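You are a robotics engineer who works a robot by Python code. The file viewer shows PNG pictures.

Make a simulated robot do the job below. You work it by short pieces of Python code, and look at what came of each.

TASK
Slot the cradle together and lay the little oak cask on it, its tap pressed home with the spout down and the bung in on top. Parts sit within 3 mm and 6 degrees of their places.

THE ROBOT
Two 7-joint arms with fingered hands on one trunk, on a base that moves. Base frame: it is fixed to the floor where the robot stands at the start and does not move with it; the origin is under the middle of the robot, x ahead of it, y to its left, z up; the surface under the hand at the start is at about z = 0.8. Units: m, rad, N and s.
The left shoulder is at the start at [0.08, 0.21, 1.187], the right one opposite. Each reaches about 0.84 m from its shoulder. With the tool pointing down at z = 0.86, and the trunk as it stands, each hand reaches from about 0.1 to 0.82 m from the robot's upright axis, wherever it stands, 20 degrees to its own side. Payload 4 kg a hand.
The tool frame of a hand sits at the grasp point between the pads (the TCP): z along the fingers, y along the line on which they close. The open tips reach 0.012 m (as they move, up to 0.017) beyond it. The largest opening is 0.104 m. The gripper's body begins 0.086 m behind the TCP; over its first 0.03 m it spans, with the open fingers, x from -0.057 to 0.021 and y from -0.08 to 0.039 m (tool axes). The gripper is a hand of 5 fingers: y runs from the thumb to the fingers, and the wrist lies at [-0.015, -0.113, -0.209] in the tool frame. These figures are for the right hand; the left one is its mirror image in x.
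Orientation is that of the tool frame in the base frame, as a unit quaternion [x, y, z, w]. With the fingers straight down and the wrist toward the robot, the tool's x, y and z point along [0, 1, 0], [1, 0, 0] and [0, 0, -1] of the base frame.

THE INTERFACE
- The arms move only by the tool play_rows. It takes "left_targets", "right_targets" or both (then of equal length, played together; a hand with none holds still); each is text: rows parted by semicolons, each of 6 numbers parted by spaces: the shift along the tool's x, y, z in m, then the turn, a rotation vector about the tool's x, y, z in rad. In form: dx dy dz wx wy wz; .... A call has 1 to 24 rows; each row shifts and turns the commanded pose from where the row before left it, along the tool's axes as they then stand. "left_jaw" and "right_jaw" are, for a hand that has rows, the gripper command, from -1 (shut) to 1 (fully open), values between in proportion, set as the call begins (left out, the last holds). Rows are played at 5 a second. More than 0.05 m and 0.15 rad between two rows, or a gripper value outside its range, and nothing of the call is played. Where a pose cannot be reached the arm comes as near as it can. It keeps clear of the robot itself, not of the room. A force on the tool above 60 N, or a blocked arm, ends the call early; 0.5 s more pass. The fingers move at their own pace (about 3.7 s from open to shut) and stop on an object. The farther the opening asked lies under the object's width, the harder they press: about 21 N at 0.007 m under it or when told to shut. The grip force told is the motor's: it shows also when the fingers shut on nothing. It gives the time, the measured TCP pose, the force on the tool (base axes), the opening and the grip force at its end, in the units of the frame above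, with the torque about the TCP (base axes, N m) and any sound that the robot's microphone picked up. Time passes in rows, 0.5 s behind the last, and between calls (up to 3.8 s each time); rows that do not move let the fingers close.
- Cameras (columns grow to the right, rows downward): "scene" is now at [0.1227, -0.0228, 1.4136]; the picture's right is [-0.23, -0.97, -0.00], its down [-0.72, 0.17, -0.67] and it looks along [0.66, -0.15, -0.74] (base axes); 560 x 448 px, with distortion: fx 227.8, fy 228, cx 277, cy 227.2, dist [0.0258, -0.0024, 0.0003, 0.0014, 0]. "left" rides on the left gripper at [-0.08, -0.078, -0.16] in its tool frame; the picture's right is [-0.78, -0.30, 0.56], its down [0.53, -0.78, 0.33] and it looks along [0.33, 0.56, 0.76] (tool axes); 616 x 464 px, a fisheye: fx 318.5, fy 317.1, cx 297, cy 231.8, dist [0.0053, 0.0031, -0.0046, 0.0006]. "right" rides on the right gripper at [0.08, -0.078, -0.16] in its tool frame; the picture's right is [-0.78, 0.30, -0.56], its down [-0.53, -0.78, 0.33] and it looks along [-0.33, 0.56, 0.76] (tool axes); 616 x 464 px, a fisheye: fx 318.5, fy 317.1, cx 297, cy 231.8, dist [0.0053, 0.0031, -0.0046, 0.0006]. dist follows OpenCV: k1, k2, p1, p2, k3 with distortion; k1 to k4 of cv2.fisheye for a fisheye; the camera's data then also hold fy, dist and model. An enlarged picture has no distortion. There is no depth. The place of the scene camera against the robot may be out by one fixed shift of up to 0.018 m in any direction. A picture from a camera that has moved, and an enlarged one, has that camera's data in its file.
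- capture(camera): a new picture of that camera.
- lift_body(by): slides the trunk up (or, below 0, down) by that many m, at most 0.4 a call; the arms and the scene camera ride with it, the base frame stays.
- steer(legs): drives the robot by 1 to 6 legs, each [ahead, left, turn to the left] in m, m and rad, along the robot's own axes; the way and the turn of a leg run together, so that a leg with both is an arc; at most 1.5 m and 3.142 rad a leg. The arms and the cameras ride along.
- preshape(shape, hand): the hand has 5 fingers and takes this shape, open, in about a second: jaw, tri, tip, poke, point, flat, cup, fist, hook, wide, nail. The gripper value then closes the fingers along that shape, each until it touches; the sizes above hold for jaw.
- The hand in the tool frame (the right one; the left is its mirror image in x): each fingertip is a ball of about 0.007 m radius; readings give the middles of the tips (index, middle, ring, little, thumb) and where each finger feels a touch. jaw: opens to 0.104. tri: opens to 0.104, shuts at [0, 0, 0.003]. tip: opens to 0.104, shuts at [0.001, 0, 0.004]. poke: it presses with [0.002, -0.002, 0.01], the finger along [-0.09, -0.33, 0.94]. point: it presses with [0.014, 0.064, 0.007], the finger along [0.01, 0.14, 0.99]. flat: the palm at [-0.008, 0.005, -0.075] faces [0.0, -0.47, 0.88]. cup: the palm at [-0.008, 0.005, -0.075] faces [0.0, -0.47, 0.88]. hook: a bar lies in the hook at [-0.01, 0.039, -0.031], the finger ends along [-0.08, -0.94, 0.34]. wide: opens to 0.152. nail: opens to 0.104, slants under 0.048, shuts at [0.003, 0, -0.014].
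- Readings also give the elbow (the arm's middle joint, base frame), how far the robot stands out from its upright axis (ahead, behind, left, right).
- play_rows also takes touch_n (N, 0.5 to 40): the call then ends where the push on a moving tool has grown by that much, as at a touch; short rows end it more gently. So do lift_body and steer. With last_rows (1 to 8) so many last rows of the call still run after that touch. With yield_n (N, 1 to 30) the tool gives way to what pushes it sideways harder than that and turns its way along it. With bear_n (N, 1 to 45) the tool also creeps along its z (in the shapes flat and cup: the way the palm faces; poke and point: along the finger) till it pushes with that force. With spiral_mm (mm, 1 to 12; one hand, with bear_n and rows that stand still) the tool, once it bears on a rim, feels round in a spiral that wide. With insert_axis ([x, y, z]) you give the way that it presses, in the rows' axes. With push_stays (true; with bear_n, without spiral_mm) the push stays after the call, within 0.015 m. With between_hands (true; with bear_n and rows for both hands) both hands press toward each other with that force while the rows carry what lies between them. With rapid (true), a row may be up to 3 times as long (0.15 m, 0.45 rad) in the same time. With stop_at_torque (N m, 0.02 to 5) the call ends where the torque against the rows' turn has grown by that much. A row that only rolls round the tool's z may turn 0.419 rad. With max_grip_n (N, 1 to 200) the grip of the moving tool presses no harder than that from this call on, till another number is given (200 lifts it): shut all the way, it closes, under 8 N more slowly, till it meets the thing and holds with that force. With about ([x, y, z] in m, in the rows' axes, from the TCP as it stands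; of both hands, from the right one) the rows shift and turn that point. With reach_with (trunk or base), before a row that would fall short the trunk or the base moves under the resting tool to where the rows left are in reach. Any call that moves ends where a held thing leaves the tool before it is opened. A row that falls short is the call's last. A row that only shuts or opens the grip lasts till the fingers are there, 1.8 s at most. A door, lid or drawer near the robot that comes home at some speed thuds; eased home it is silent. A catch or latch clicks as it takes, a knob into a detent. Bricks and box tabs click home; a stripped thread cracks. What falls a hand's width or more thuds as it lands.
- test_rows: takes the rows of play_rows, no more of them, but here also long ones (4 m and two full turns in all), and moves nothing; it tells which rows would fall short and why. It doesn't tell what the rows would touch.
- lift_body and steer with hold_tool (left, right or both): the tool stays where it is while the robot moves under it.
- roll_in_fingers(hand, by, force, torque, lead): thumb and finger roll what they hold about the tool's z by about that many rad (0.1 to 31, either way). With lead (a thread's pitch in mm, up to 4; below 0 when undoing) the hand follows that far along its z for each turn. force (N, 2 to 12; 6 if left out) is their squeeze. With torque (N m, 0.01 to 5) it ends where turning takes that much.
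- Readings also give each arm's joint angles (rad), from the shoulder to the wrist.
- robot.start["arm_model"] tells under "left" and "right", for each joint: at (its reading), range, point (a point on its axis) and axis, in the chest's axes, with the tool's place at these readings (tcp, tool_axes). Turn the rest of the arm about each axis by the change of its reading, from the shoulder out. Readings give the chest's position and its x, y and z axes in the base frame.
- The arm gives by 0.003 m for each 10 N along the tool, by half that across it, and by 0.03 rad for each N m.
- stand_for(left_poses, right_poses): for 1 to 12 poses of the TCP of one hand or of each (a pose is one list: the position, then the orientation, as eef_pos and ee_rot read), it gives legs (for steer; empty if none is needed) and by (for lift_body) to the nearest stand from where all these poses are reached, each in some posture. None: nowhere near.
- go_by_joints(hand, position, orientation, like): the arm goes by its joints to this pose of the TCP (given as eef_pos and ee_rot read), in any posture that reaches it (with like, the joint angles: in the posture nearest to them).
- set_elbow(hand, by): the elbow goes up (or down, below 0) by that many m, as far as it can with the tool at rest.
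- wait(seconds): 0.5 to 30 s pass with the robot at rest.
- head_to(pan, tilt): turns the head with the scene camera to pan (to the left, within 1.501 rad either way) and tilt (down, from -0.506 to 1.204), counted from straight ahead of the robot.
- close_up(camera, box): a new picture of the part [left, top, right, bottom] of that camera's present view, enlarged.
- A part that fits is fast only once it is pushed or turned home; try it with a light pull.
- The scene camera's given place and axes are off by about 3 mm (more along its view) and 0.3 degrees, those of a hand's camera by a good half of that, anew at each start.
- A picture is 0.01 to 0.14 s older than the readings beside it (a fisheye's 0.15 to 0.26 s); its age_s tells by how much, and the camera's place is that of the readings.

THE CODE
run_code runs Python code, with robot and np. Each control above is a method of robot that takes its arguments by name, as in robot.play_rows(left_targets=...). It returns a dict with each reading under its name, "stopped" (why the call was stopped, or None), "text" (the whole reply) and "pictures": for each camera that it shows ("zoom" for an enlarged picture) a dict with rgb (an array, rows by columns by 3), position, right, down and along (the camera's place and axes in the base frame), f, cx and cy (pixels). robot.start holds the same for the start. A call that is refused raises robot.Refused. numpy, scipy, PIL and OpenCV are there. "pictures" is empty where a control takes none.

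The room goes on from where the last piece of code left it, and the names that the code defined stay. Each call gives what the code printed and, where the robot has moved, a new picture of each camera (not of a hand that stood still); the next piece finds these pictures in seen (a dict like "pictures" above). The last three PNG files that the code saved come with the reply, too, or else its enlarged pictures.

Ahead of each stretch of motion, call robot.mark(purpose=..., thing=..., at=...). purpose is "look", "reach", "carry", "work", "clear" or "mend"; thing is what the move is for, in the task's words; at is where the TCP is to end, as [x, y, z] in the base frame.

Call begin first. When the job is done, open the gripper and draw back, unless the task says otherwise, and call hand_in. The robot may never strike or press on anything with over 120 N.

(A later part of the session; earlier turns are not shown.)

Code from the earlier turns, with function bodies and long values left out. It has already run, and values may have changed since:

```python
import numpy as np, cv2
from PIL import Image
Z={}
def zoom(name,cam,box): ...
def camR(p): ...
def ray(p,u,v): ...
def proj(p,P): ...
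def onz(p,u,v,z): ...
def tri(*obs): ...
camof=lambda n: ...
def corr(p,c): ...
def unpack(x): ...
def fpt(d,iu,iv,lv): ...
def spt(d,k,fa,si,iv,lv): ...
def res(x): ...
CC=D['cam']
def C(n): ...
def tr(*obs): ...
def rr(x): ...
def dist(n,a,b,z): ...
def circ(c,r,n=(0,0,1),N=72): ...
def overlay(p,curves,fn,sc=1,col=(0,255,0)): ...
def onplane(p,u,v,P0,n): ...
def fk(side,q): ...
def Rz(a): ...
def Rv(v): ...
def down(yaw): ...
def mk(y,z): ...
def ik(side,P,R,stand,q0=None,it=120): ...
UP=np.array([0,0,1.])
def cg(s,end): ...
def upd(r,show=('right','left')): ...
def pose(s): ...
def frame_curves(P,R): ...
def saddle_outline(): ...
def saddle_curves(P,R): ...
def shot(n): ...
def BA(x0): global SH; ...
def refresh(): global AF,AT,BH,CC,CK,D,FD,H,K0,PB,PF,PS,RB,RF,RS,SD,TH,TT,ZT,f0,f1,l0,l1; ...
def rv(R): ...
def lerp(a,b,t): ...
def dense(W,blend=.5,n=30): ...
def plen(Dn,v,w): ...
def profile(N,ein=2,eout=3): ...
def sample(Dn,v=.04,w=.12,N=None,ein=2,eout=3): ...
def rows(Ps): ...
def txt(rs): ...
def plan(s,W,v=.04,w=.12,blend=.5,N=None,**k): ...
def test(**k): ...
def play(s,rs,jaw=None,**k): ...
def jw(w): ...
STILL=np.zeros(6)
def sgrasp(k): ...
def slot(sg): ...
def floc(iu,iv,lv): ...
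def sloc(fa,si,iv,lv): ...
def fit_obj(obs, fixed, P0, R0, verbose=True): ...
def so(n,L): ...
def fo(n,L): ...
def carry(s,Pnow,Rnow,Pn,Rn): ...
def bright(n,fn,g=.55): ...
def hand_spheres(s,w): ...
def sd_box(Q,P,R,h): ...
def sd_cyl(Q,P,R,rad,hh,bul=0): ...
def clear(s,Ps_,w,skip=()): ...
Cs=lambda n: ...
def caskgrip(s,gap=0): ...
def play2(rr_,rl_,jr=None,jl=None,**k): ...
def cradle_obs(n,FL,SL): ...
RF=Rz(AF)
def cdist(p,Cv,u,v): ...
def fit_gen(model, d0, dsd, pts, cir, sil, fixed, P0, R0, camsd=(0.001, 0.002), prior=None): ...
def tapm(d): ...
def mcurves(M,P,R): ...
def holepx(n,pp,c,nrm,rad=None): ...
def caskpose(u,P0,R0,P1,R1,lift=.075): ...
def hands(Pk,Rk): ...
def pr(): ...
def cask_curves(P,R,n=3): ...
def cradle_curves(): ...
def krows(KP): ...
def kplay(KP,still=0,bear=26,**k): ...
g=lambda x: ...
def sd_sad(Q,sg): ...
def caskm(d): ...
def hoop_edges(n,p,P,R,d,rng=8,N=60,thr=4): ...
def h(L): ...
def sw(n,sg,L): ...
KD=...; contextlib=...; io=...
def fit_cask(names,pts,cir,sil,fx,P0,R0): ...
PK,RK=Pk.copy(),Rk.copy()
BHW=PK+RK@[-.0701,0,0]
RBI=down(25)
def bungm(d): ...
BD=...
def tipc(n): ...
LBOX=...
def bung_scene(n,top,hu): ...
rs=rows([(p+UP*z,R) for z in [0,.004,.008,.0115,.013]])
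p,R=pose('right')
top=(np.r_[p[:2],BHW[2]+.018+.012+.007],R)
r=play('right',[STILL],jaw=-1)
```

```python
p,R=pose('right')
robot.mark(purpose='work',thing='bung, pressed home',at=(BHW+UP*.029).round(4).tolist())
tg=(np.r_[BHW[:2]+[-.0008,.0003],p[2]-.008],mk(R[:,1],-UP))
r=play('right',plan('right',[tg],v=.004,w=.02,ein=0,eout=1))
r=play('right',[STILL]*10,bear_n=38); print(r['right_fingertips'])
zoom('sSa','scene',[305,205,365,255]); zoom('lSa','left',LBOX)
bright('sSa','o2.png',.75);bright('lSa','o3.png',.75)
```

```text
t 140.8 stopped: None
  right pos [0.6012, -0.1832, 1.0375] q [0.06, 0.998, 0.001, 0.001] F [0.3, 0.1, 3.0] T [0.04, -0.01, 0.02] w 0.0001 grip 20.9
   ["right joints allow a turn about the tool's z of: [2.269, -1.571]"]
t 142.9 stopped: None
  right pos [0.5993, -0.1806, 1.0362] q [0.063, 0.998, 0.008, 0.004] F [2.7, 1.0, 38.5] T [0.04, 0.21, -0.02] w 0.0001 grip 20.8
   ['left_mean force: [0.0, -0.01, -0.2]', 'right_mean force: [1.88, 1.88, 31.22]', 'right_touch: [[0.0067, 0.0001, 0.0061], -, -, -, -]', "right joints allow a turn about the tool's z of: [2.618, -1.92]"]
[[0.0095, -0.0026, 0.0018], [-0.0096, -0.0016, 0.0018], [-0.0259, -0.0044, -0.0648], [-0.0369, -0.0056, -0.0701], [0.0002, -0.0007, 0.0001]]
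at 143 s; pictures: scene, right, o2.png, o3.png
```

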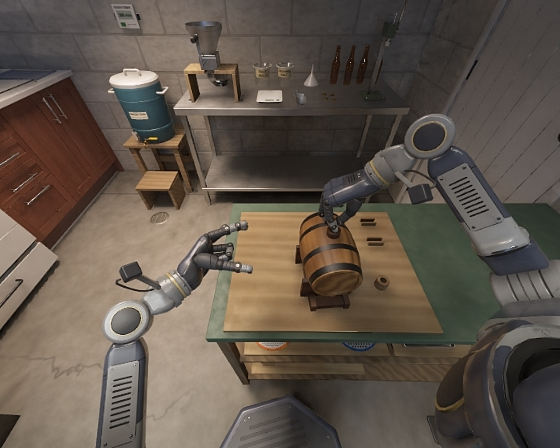

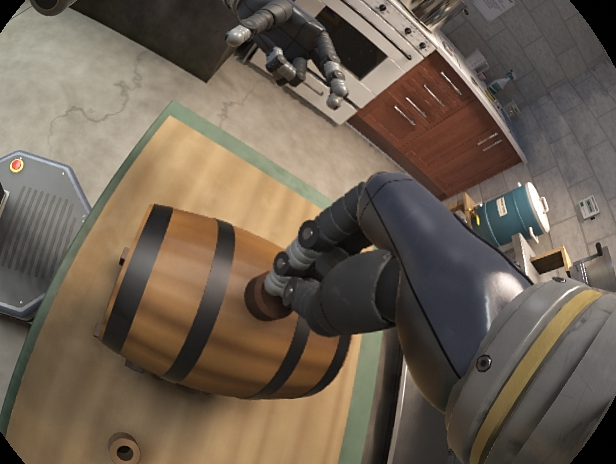

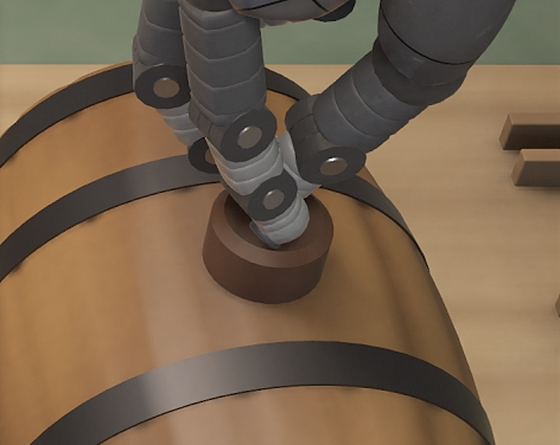

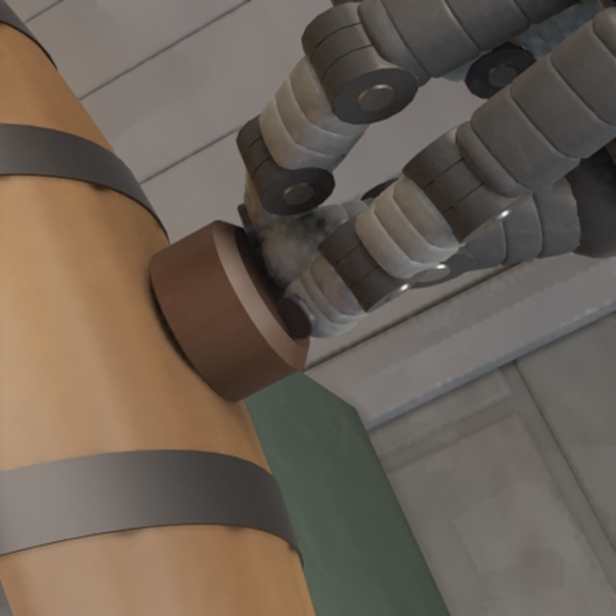

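```python
p,R=pose('right'); endR=np.array([.62,-.34,1.10])
robot.mark(purpose='clear',thing='bung and cask',at=endR.tolist())
PR=sample(dense([(p,R),(p+UP*.085,R),(endR+UP*.018,R)],[(.4,.4)]),.028,.1,ein=4,eout=3); rs=rows(PR); print([round(a[0][2]-p[2],3) for a in PR])
r=play('right',rs[:3]); 
if not r['stopped']: r=play('right',rs[3:]+[STILL],jaw=1)
zoom('sTa','scene',[272,203,382,315]); zoom('lTa','left',[215,240,420,450])
uv=proj(corr(robot.capture(camera='right')['pictures']['right'],CC['right']),PK)[0]; print(uv); zoom('rTa','right',[int(uv[0]-115),max(0,int(uv[1]-115)),int(uv[0]+115),int(uv[1]+115)])
def big(n,fn): Image.fromarray(cv2.resize((255*(Z[n]['rgb']/255.)**.7).astype(np.uint8),None,fx=2,fy=2,interpolation=cv2.INTER_CUBIC)).save(fn)
big('sTa','o1.png');big('lTa','o2.png');big('rTa','o3.png')
```

```text
[np.float64(0.0), np.float64(0.005), np.float64(0.016), np.float64(0.032), np.float64(0.054), np.float64(0.075), np.float64(0.083), np.float64(0.084), np.float64(0.083), np.float64(0.083), np.float64(0.082), np.float64(0.082), np.float64(0.082)]
t 144.7 stopped: None
  right pos [0.6014, -0.1827, 1.0505] q [0.061, 0.998, 0.0, 0.003] F [-0.1, -0.7, 0.2] T [0.04, 0.01, 0.0] w 0.0001 grip 2.7
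   ["right joints allow a turn about the tool's z of: [2.269, -1.396]"]
t 147.5 stopped: None
  right pos [0.6235, -0.341, 1.102] q [0.061, 0.998, 0.0, 0.003] F [0.3, 0.3, -0.4] T [-0.01, 0.01, 0.0] w 0.0968 grip 0.0
   ["right joints allow a turn about the tool's z of: [1.571, -0.524]"]
[229.4678 189.6494]
at 148 s; pictures: scene, right, o1.png, o2.png, o3.png
```

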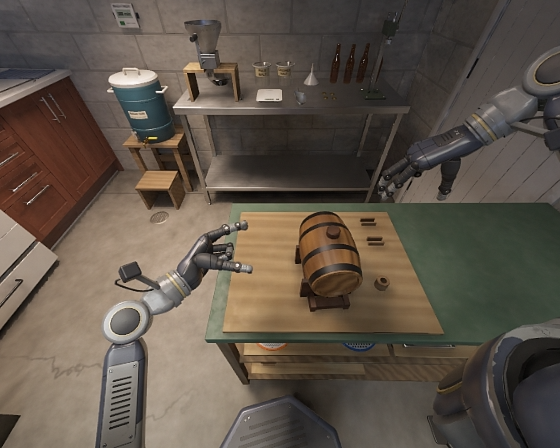

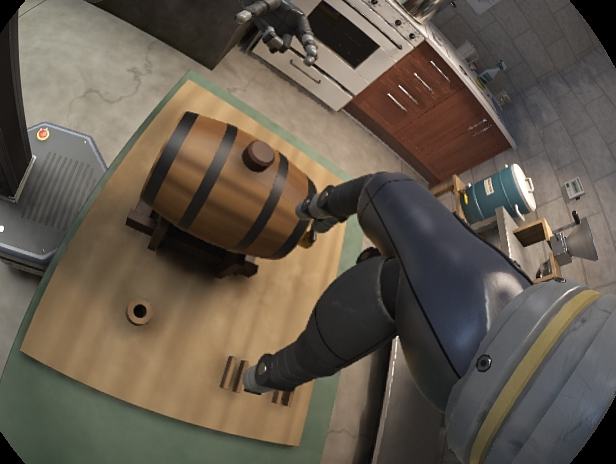

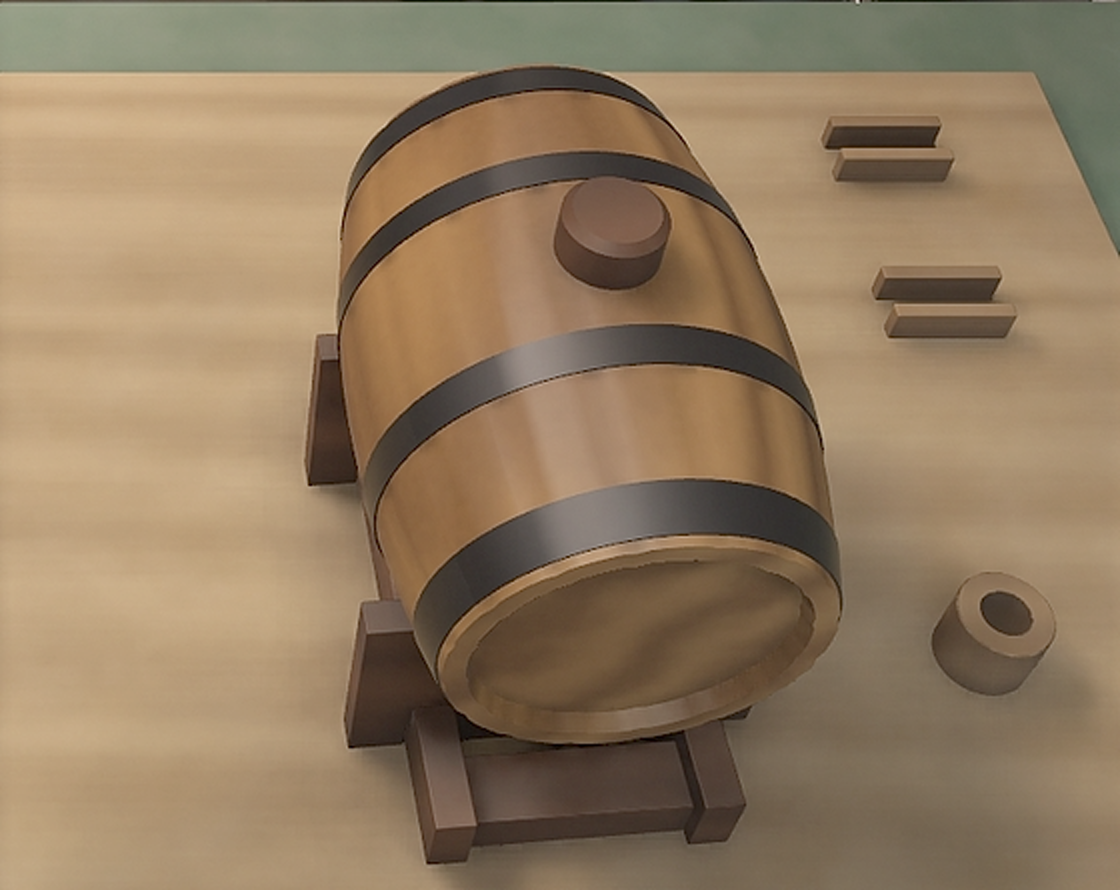

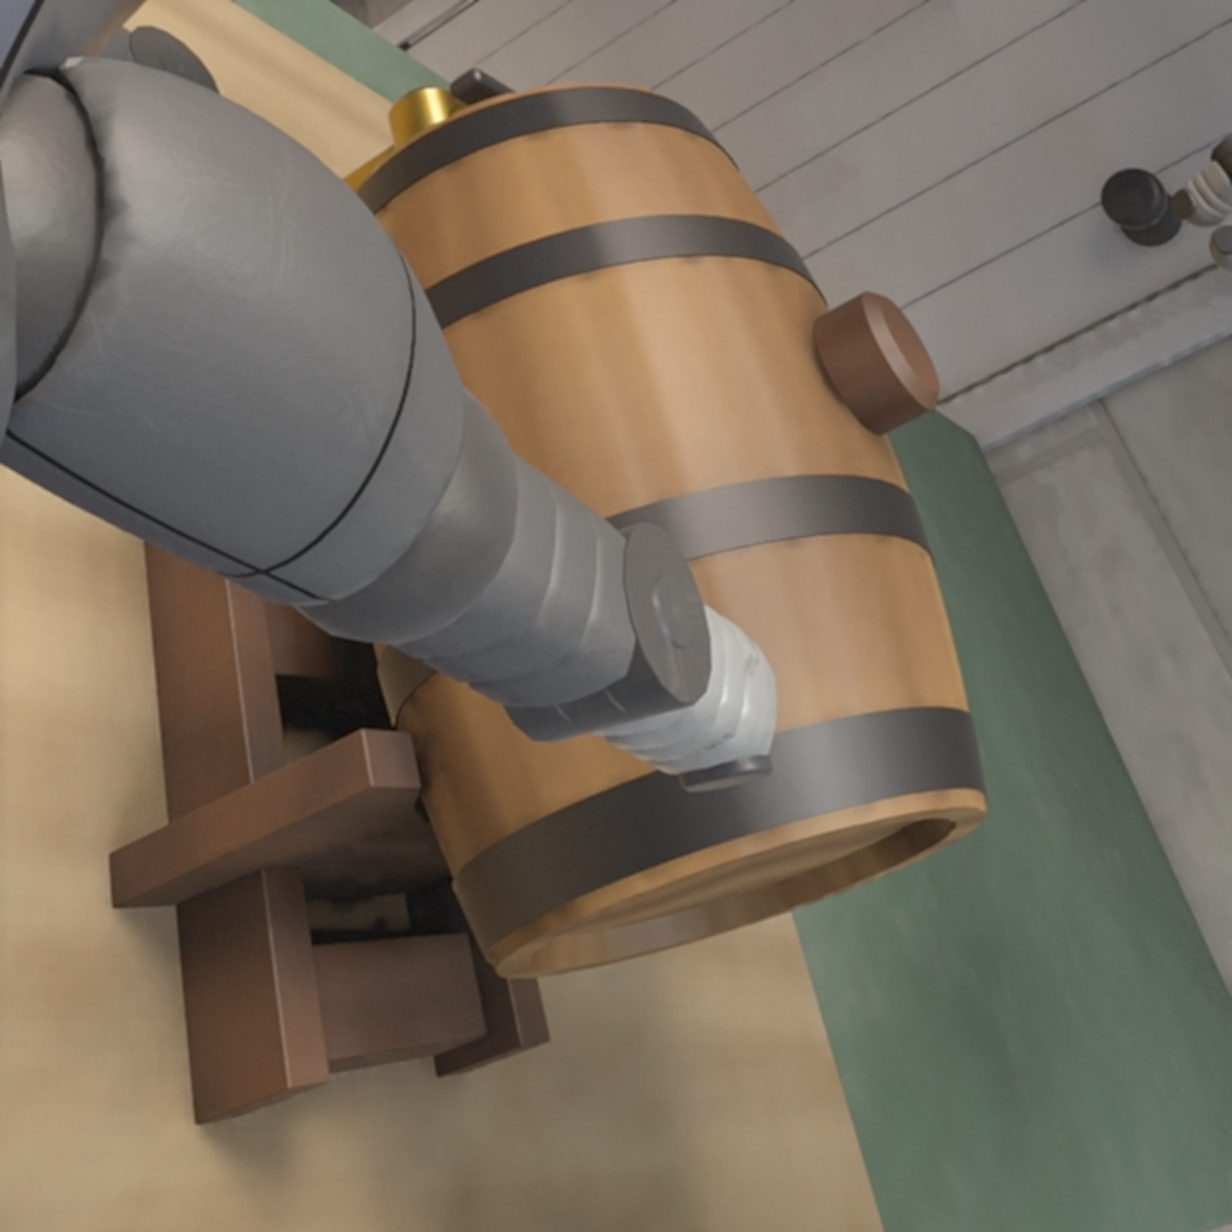

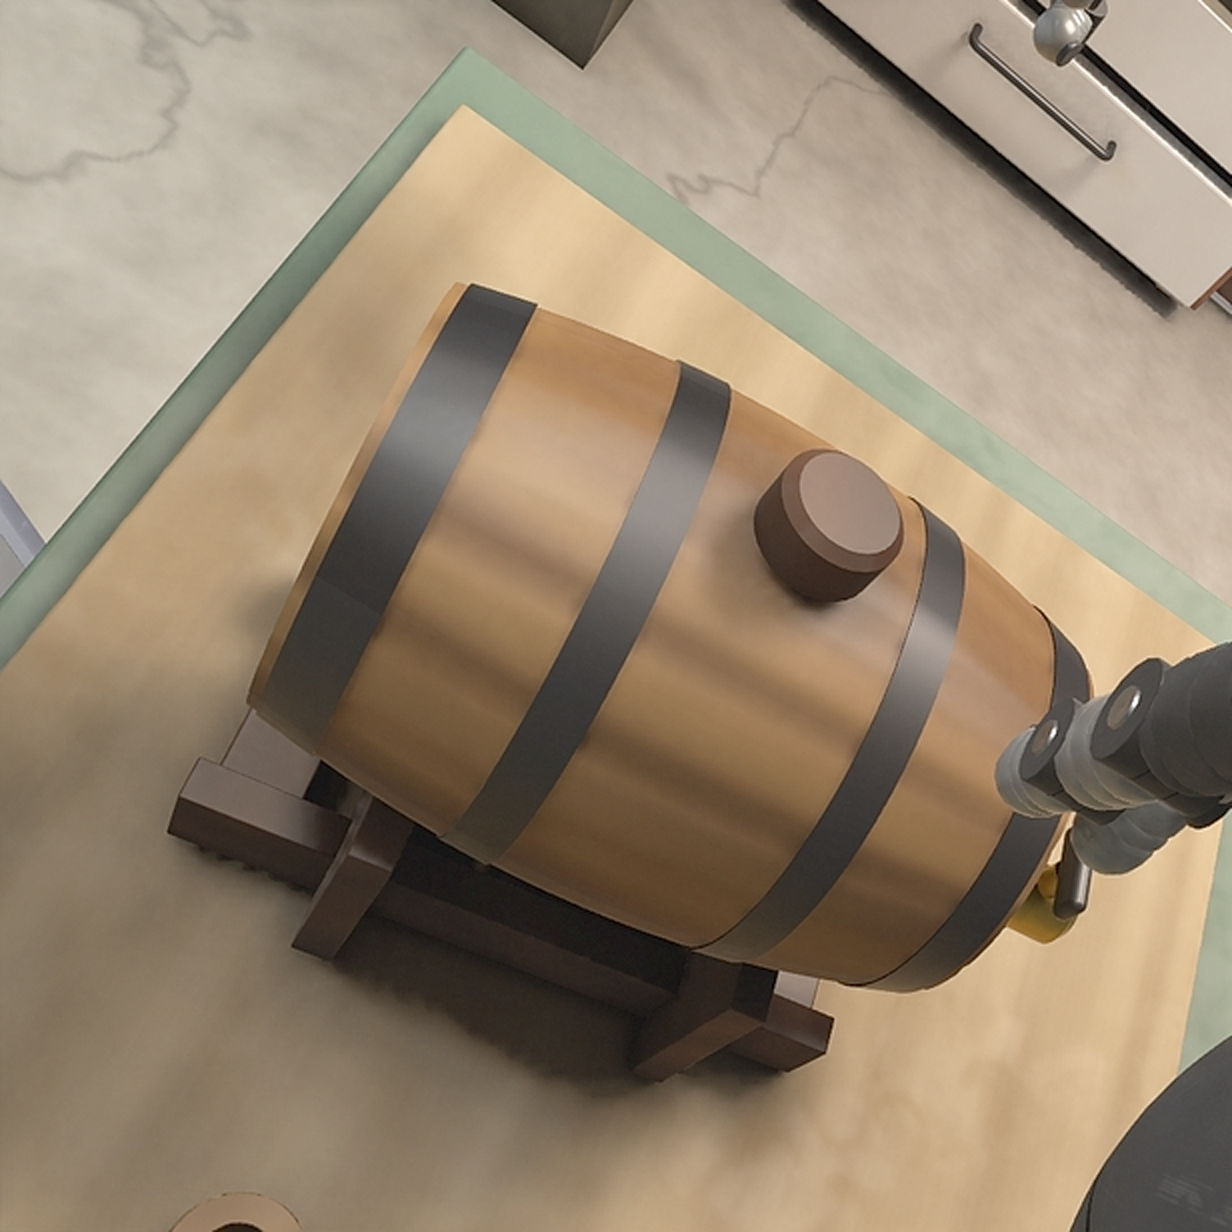

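```python
fx=h(fo('sTa',[(0,0,0,432,832),(0,1,0,476,830),(0,0,2,426,864),(1,0,0,413,709),(1,1,0,454,707),(0,2,0,704,810),(0,3,0,747,807),(0,3,2,728,841)])+
fo('lTa',[(0,0,2,195,1124),(0,0,0,291,1088),(0,1,0,329,1083),(1,0,0,262,868),(1,1,0,299,868),(0,3,0,549,1041),(0,2,2,437,1077)])+
fo('rTa',[(0,2,0,199,757),(0,3,0,179,795),(0,3,2,166,830),(5,2,0,834,1018),(5,3,0,827,1053),(5,3,2,785,1072)]))
cir=h([('sTa','rim-',*a) for a in [(438,675),(466,718),(522,739),(602,744),(692,728),(775,690),(827,643),(841,600)]]+[('lTa','cham',390,112),('lTa','top',430,87),('rTa','cham',1045,944)])
_cm=caskm
def caskm(d):
    M=_cm(d); M['bt']=((-.0701-.0185,0,0),.013,(1,0,0)); return M
pts=h([('sTa','bt',617,210),('rTa','bt',848,504),('lTa','bt',907,345)])
Pk,Rk,Cc=fit_cask(['rTa','lTa','sTa'],pts,cir,[],fx,PK,RK)
for sg,o in [(-1,so('sTa',[(-1,1,0,0,366,634),(1,1,0,0,361,603),(-1,1,0,2,349,747)])+so('lTa',[(-1,1,0,0,373,786),(1,1,0,0,362,729),(-1,1,0,2,112,908),(1,1,0,2,108,855),(-1,1,1,0,421,788),(1,1,1,0,410,732)])+so('rTa',[(-1,-1,0,2,291,945),(1,-1,0,2,329,961),(-1,-1,0,0,349,852),(1,-1,0,0,391,872)])),
 (1,so('sTa',[(-1,1,0,0,321,361),(1,1,0,0,318,337),(-1,1,0,2,308,486)])+so('rTa',[(-1,-1,0,2,634,1072),(1,-1,0,2,661,1081),(-1,-1,0,0,735,1011),(1,-1,0,0,765,1022)]))]:
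    P_,R_,_=fit_obj(h(o),fx,slot(sg),RF,False); print('saddle',sg,RF.T@(P_-slot(sg)),np.degrees(rv(RF.T@R_)))
cb=h([('sTa','top',*a) for a in [(571,206),(616,177),(664,212),(618,244)]]+[('sTa','hu',*a) for a in [(553,245),(575,278),(613,290),(650,277)]]+[('rTa','top',*a) for a in [(798,490),(836,453),(898,517),(860,555)]]+[('rTa','hu',*a) for a in [(754,520),(775,575),(825,603)]]+[('lTa','hu',813,322),('lTa','hu',880,433),('lTa','hu',835,385),('lTa','ht',867,292),('lTa','ht',934,407),('lTa','ht',886,360)])
with contextlib.redirect_stdout(io.StringIO()): Pb,Rb,_,_=fit_gen(bungm,BD,np.full(6,.0002),[],cb,[],fx,BHW,RBI)
print('bung rel hole',Pb-(Pk+Rk@[-.0701,0,0]),'tilt',np.degrees(np.arccos(-Rb[:,2][2])))
cs=mcurves({k:v for k,v in caskm(KD).items() if k in('top','cham','sp','rim-','bt')},Pk,Rk)
overlay(Cc['rTa'],cs,'o1.png');overlay(Cc['lTa'],cs,'o2.png')
```

```text
coarse [-0.001   0.0004  0.124 ] [ 0.5279 -0.2646 -0.0959]
233 rel [-0.0013  0.0005  0.1241] [0.5346 0.0854 0.0215] tap yaw -0.07496362737468584
.6 -1.1 -0.8 -0.9 -0.1  0.5  0.5  1.1  0.3  0.6  0.7  0.5  0.5  0.8  0.6  0.6  0.2  0.2  0.2 -0.   0.2  0.2 -0.1  0.6  0.3
  0.2 -0.5 -0.7 -0.6 -0.7 -0.6 -0.6 -0.2  0.2 -0.3 -0.5 -0.5 -0.4 -0.7 -0.7 -0.8 -0.4 -0.6 -0.6 -0.5 -0.5 -0.2  0.4  0.2 -0.1  0.2 -1.6 -0.1 -0.5
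 -0.2 -0.6  1.1  0.9  1.   0.8  0.4  0.3 -0.9 -0.6 -0.5  0.5  0.1  0.   1.3  0.5  0.5  0.9  1.7 -0.9 -0.  -1.4  0.1  1.   0.2 -0.2 -1.  -0.6  1.
 -0.1 -0.5 -0.1 -0.9  1.   0.3  0.  -1.3 -0.1 -0.2 -1.1 -0.2  0.   0.2 -0.4  0.4  0.3  0.4  0.5 -0.1 -0.4 -0.9  0.  -0.1  0.7 -0.4  0.4 -1.3  0.5
  0.9  0.3] 
sd [ 0.202   0.2683  0.3391  5.0135  1.5206  1.5806  0.1     0.1     0.0865  0.0868  0.0672  0.0861  0.0617  0.0856 20.    ] {'lT': array([0.0004, 0.0001, 0.0027, 0.0002, 0.0018, 0.0006]), 'rT': array([ 0.0002,  0.0006, -0.0004, -0.002 , -0.0004,  0.0003]), 'sT': array([ 0.0009, -0.0003,  0.001 ,  0.0007,  0.0013, -0.0004])}

saddle -1 [-0.0004  0.0006 -0.    ] [0.0315 0.0319 0.0658]
saddle 1 [0.0002 0.0006 0.0006] [ 0.322  -0.3336  0.7011]
bung rel hole [ 0.     -0.0002  0.0013] tilt 2.072219645087678
at 148 s; pictures: o1.png, o2.png
```

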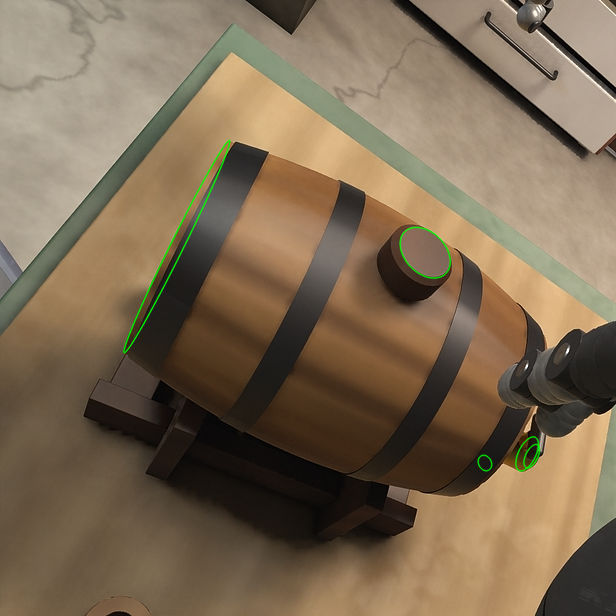

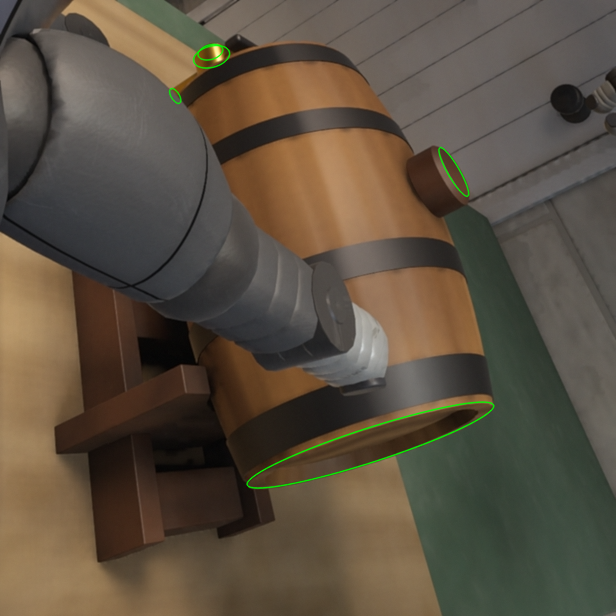

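Request:
hand_in()

```text
Handed in.
```

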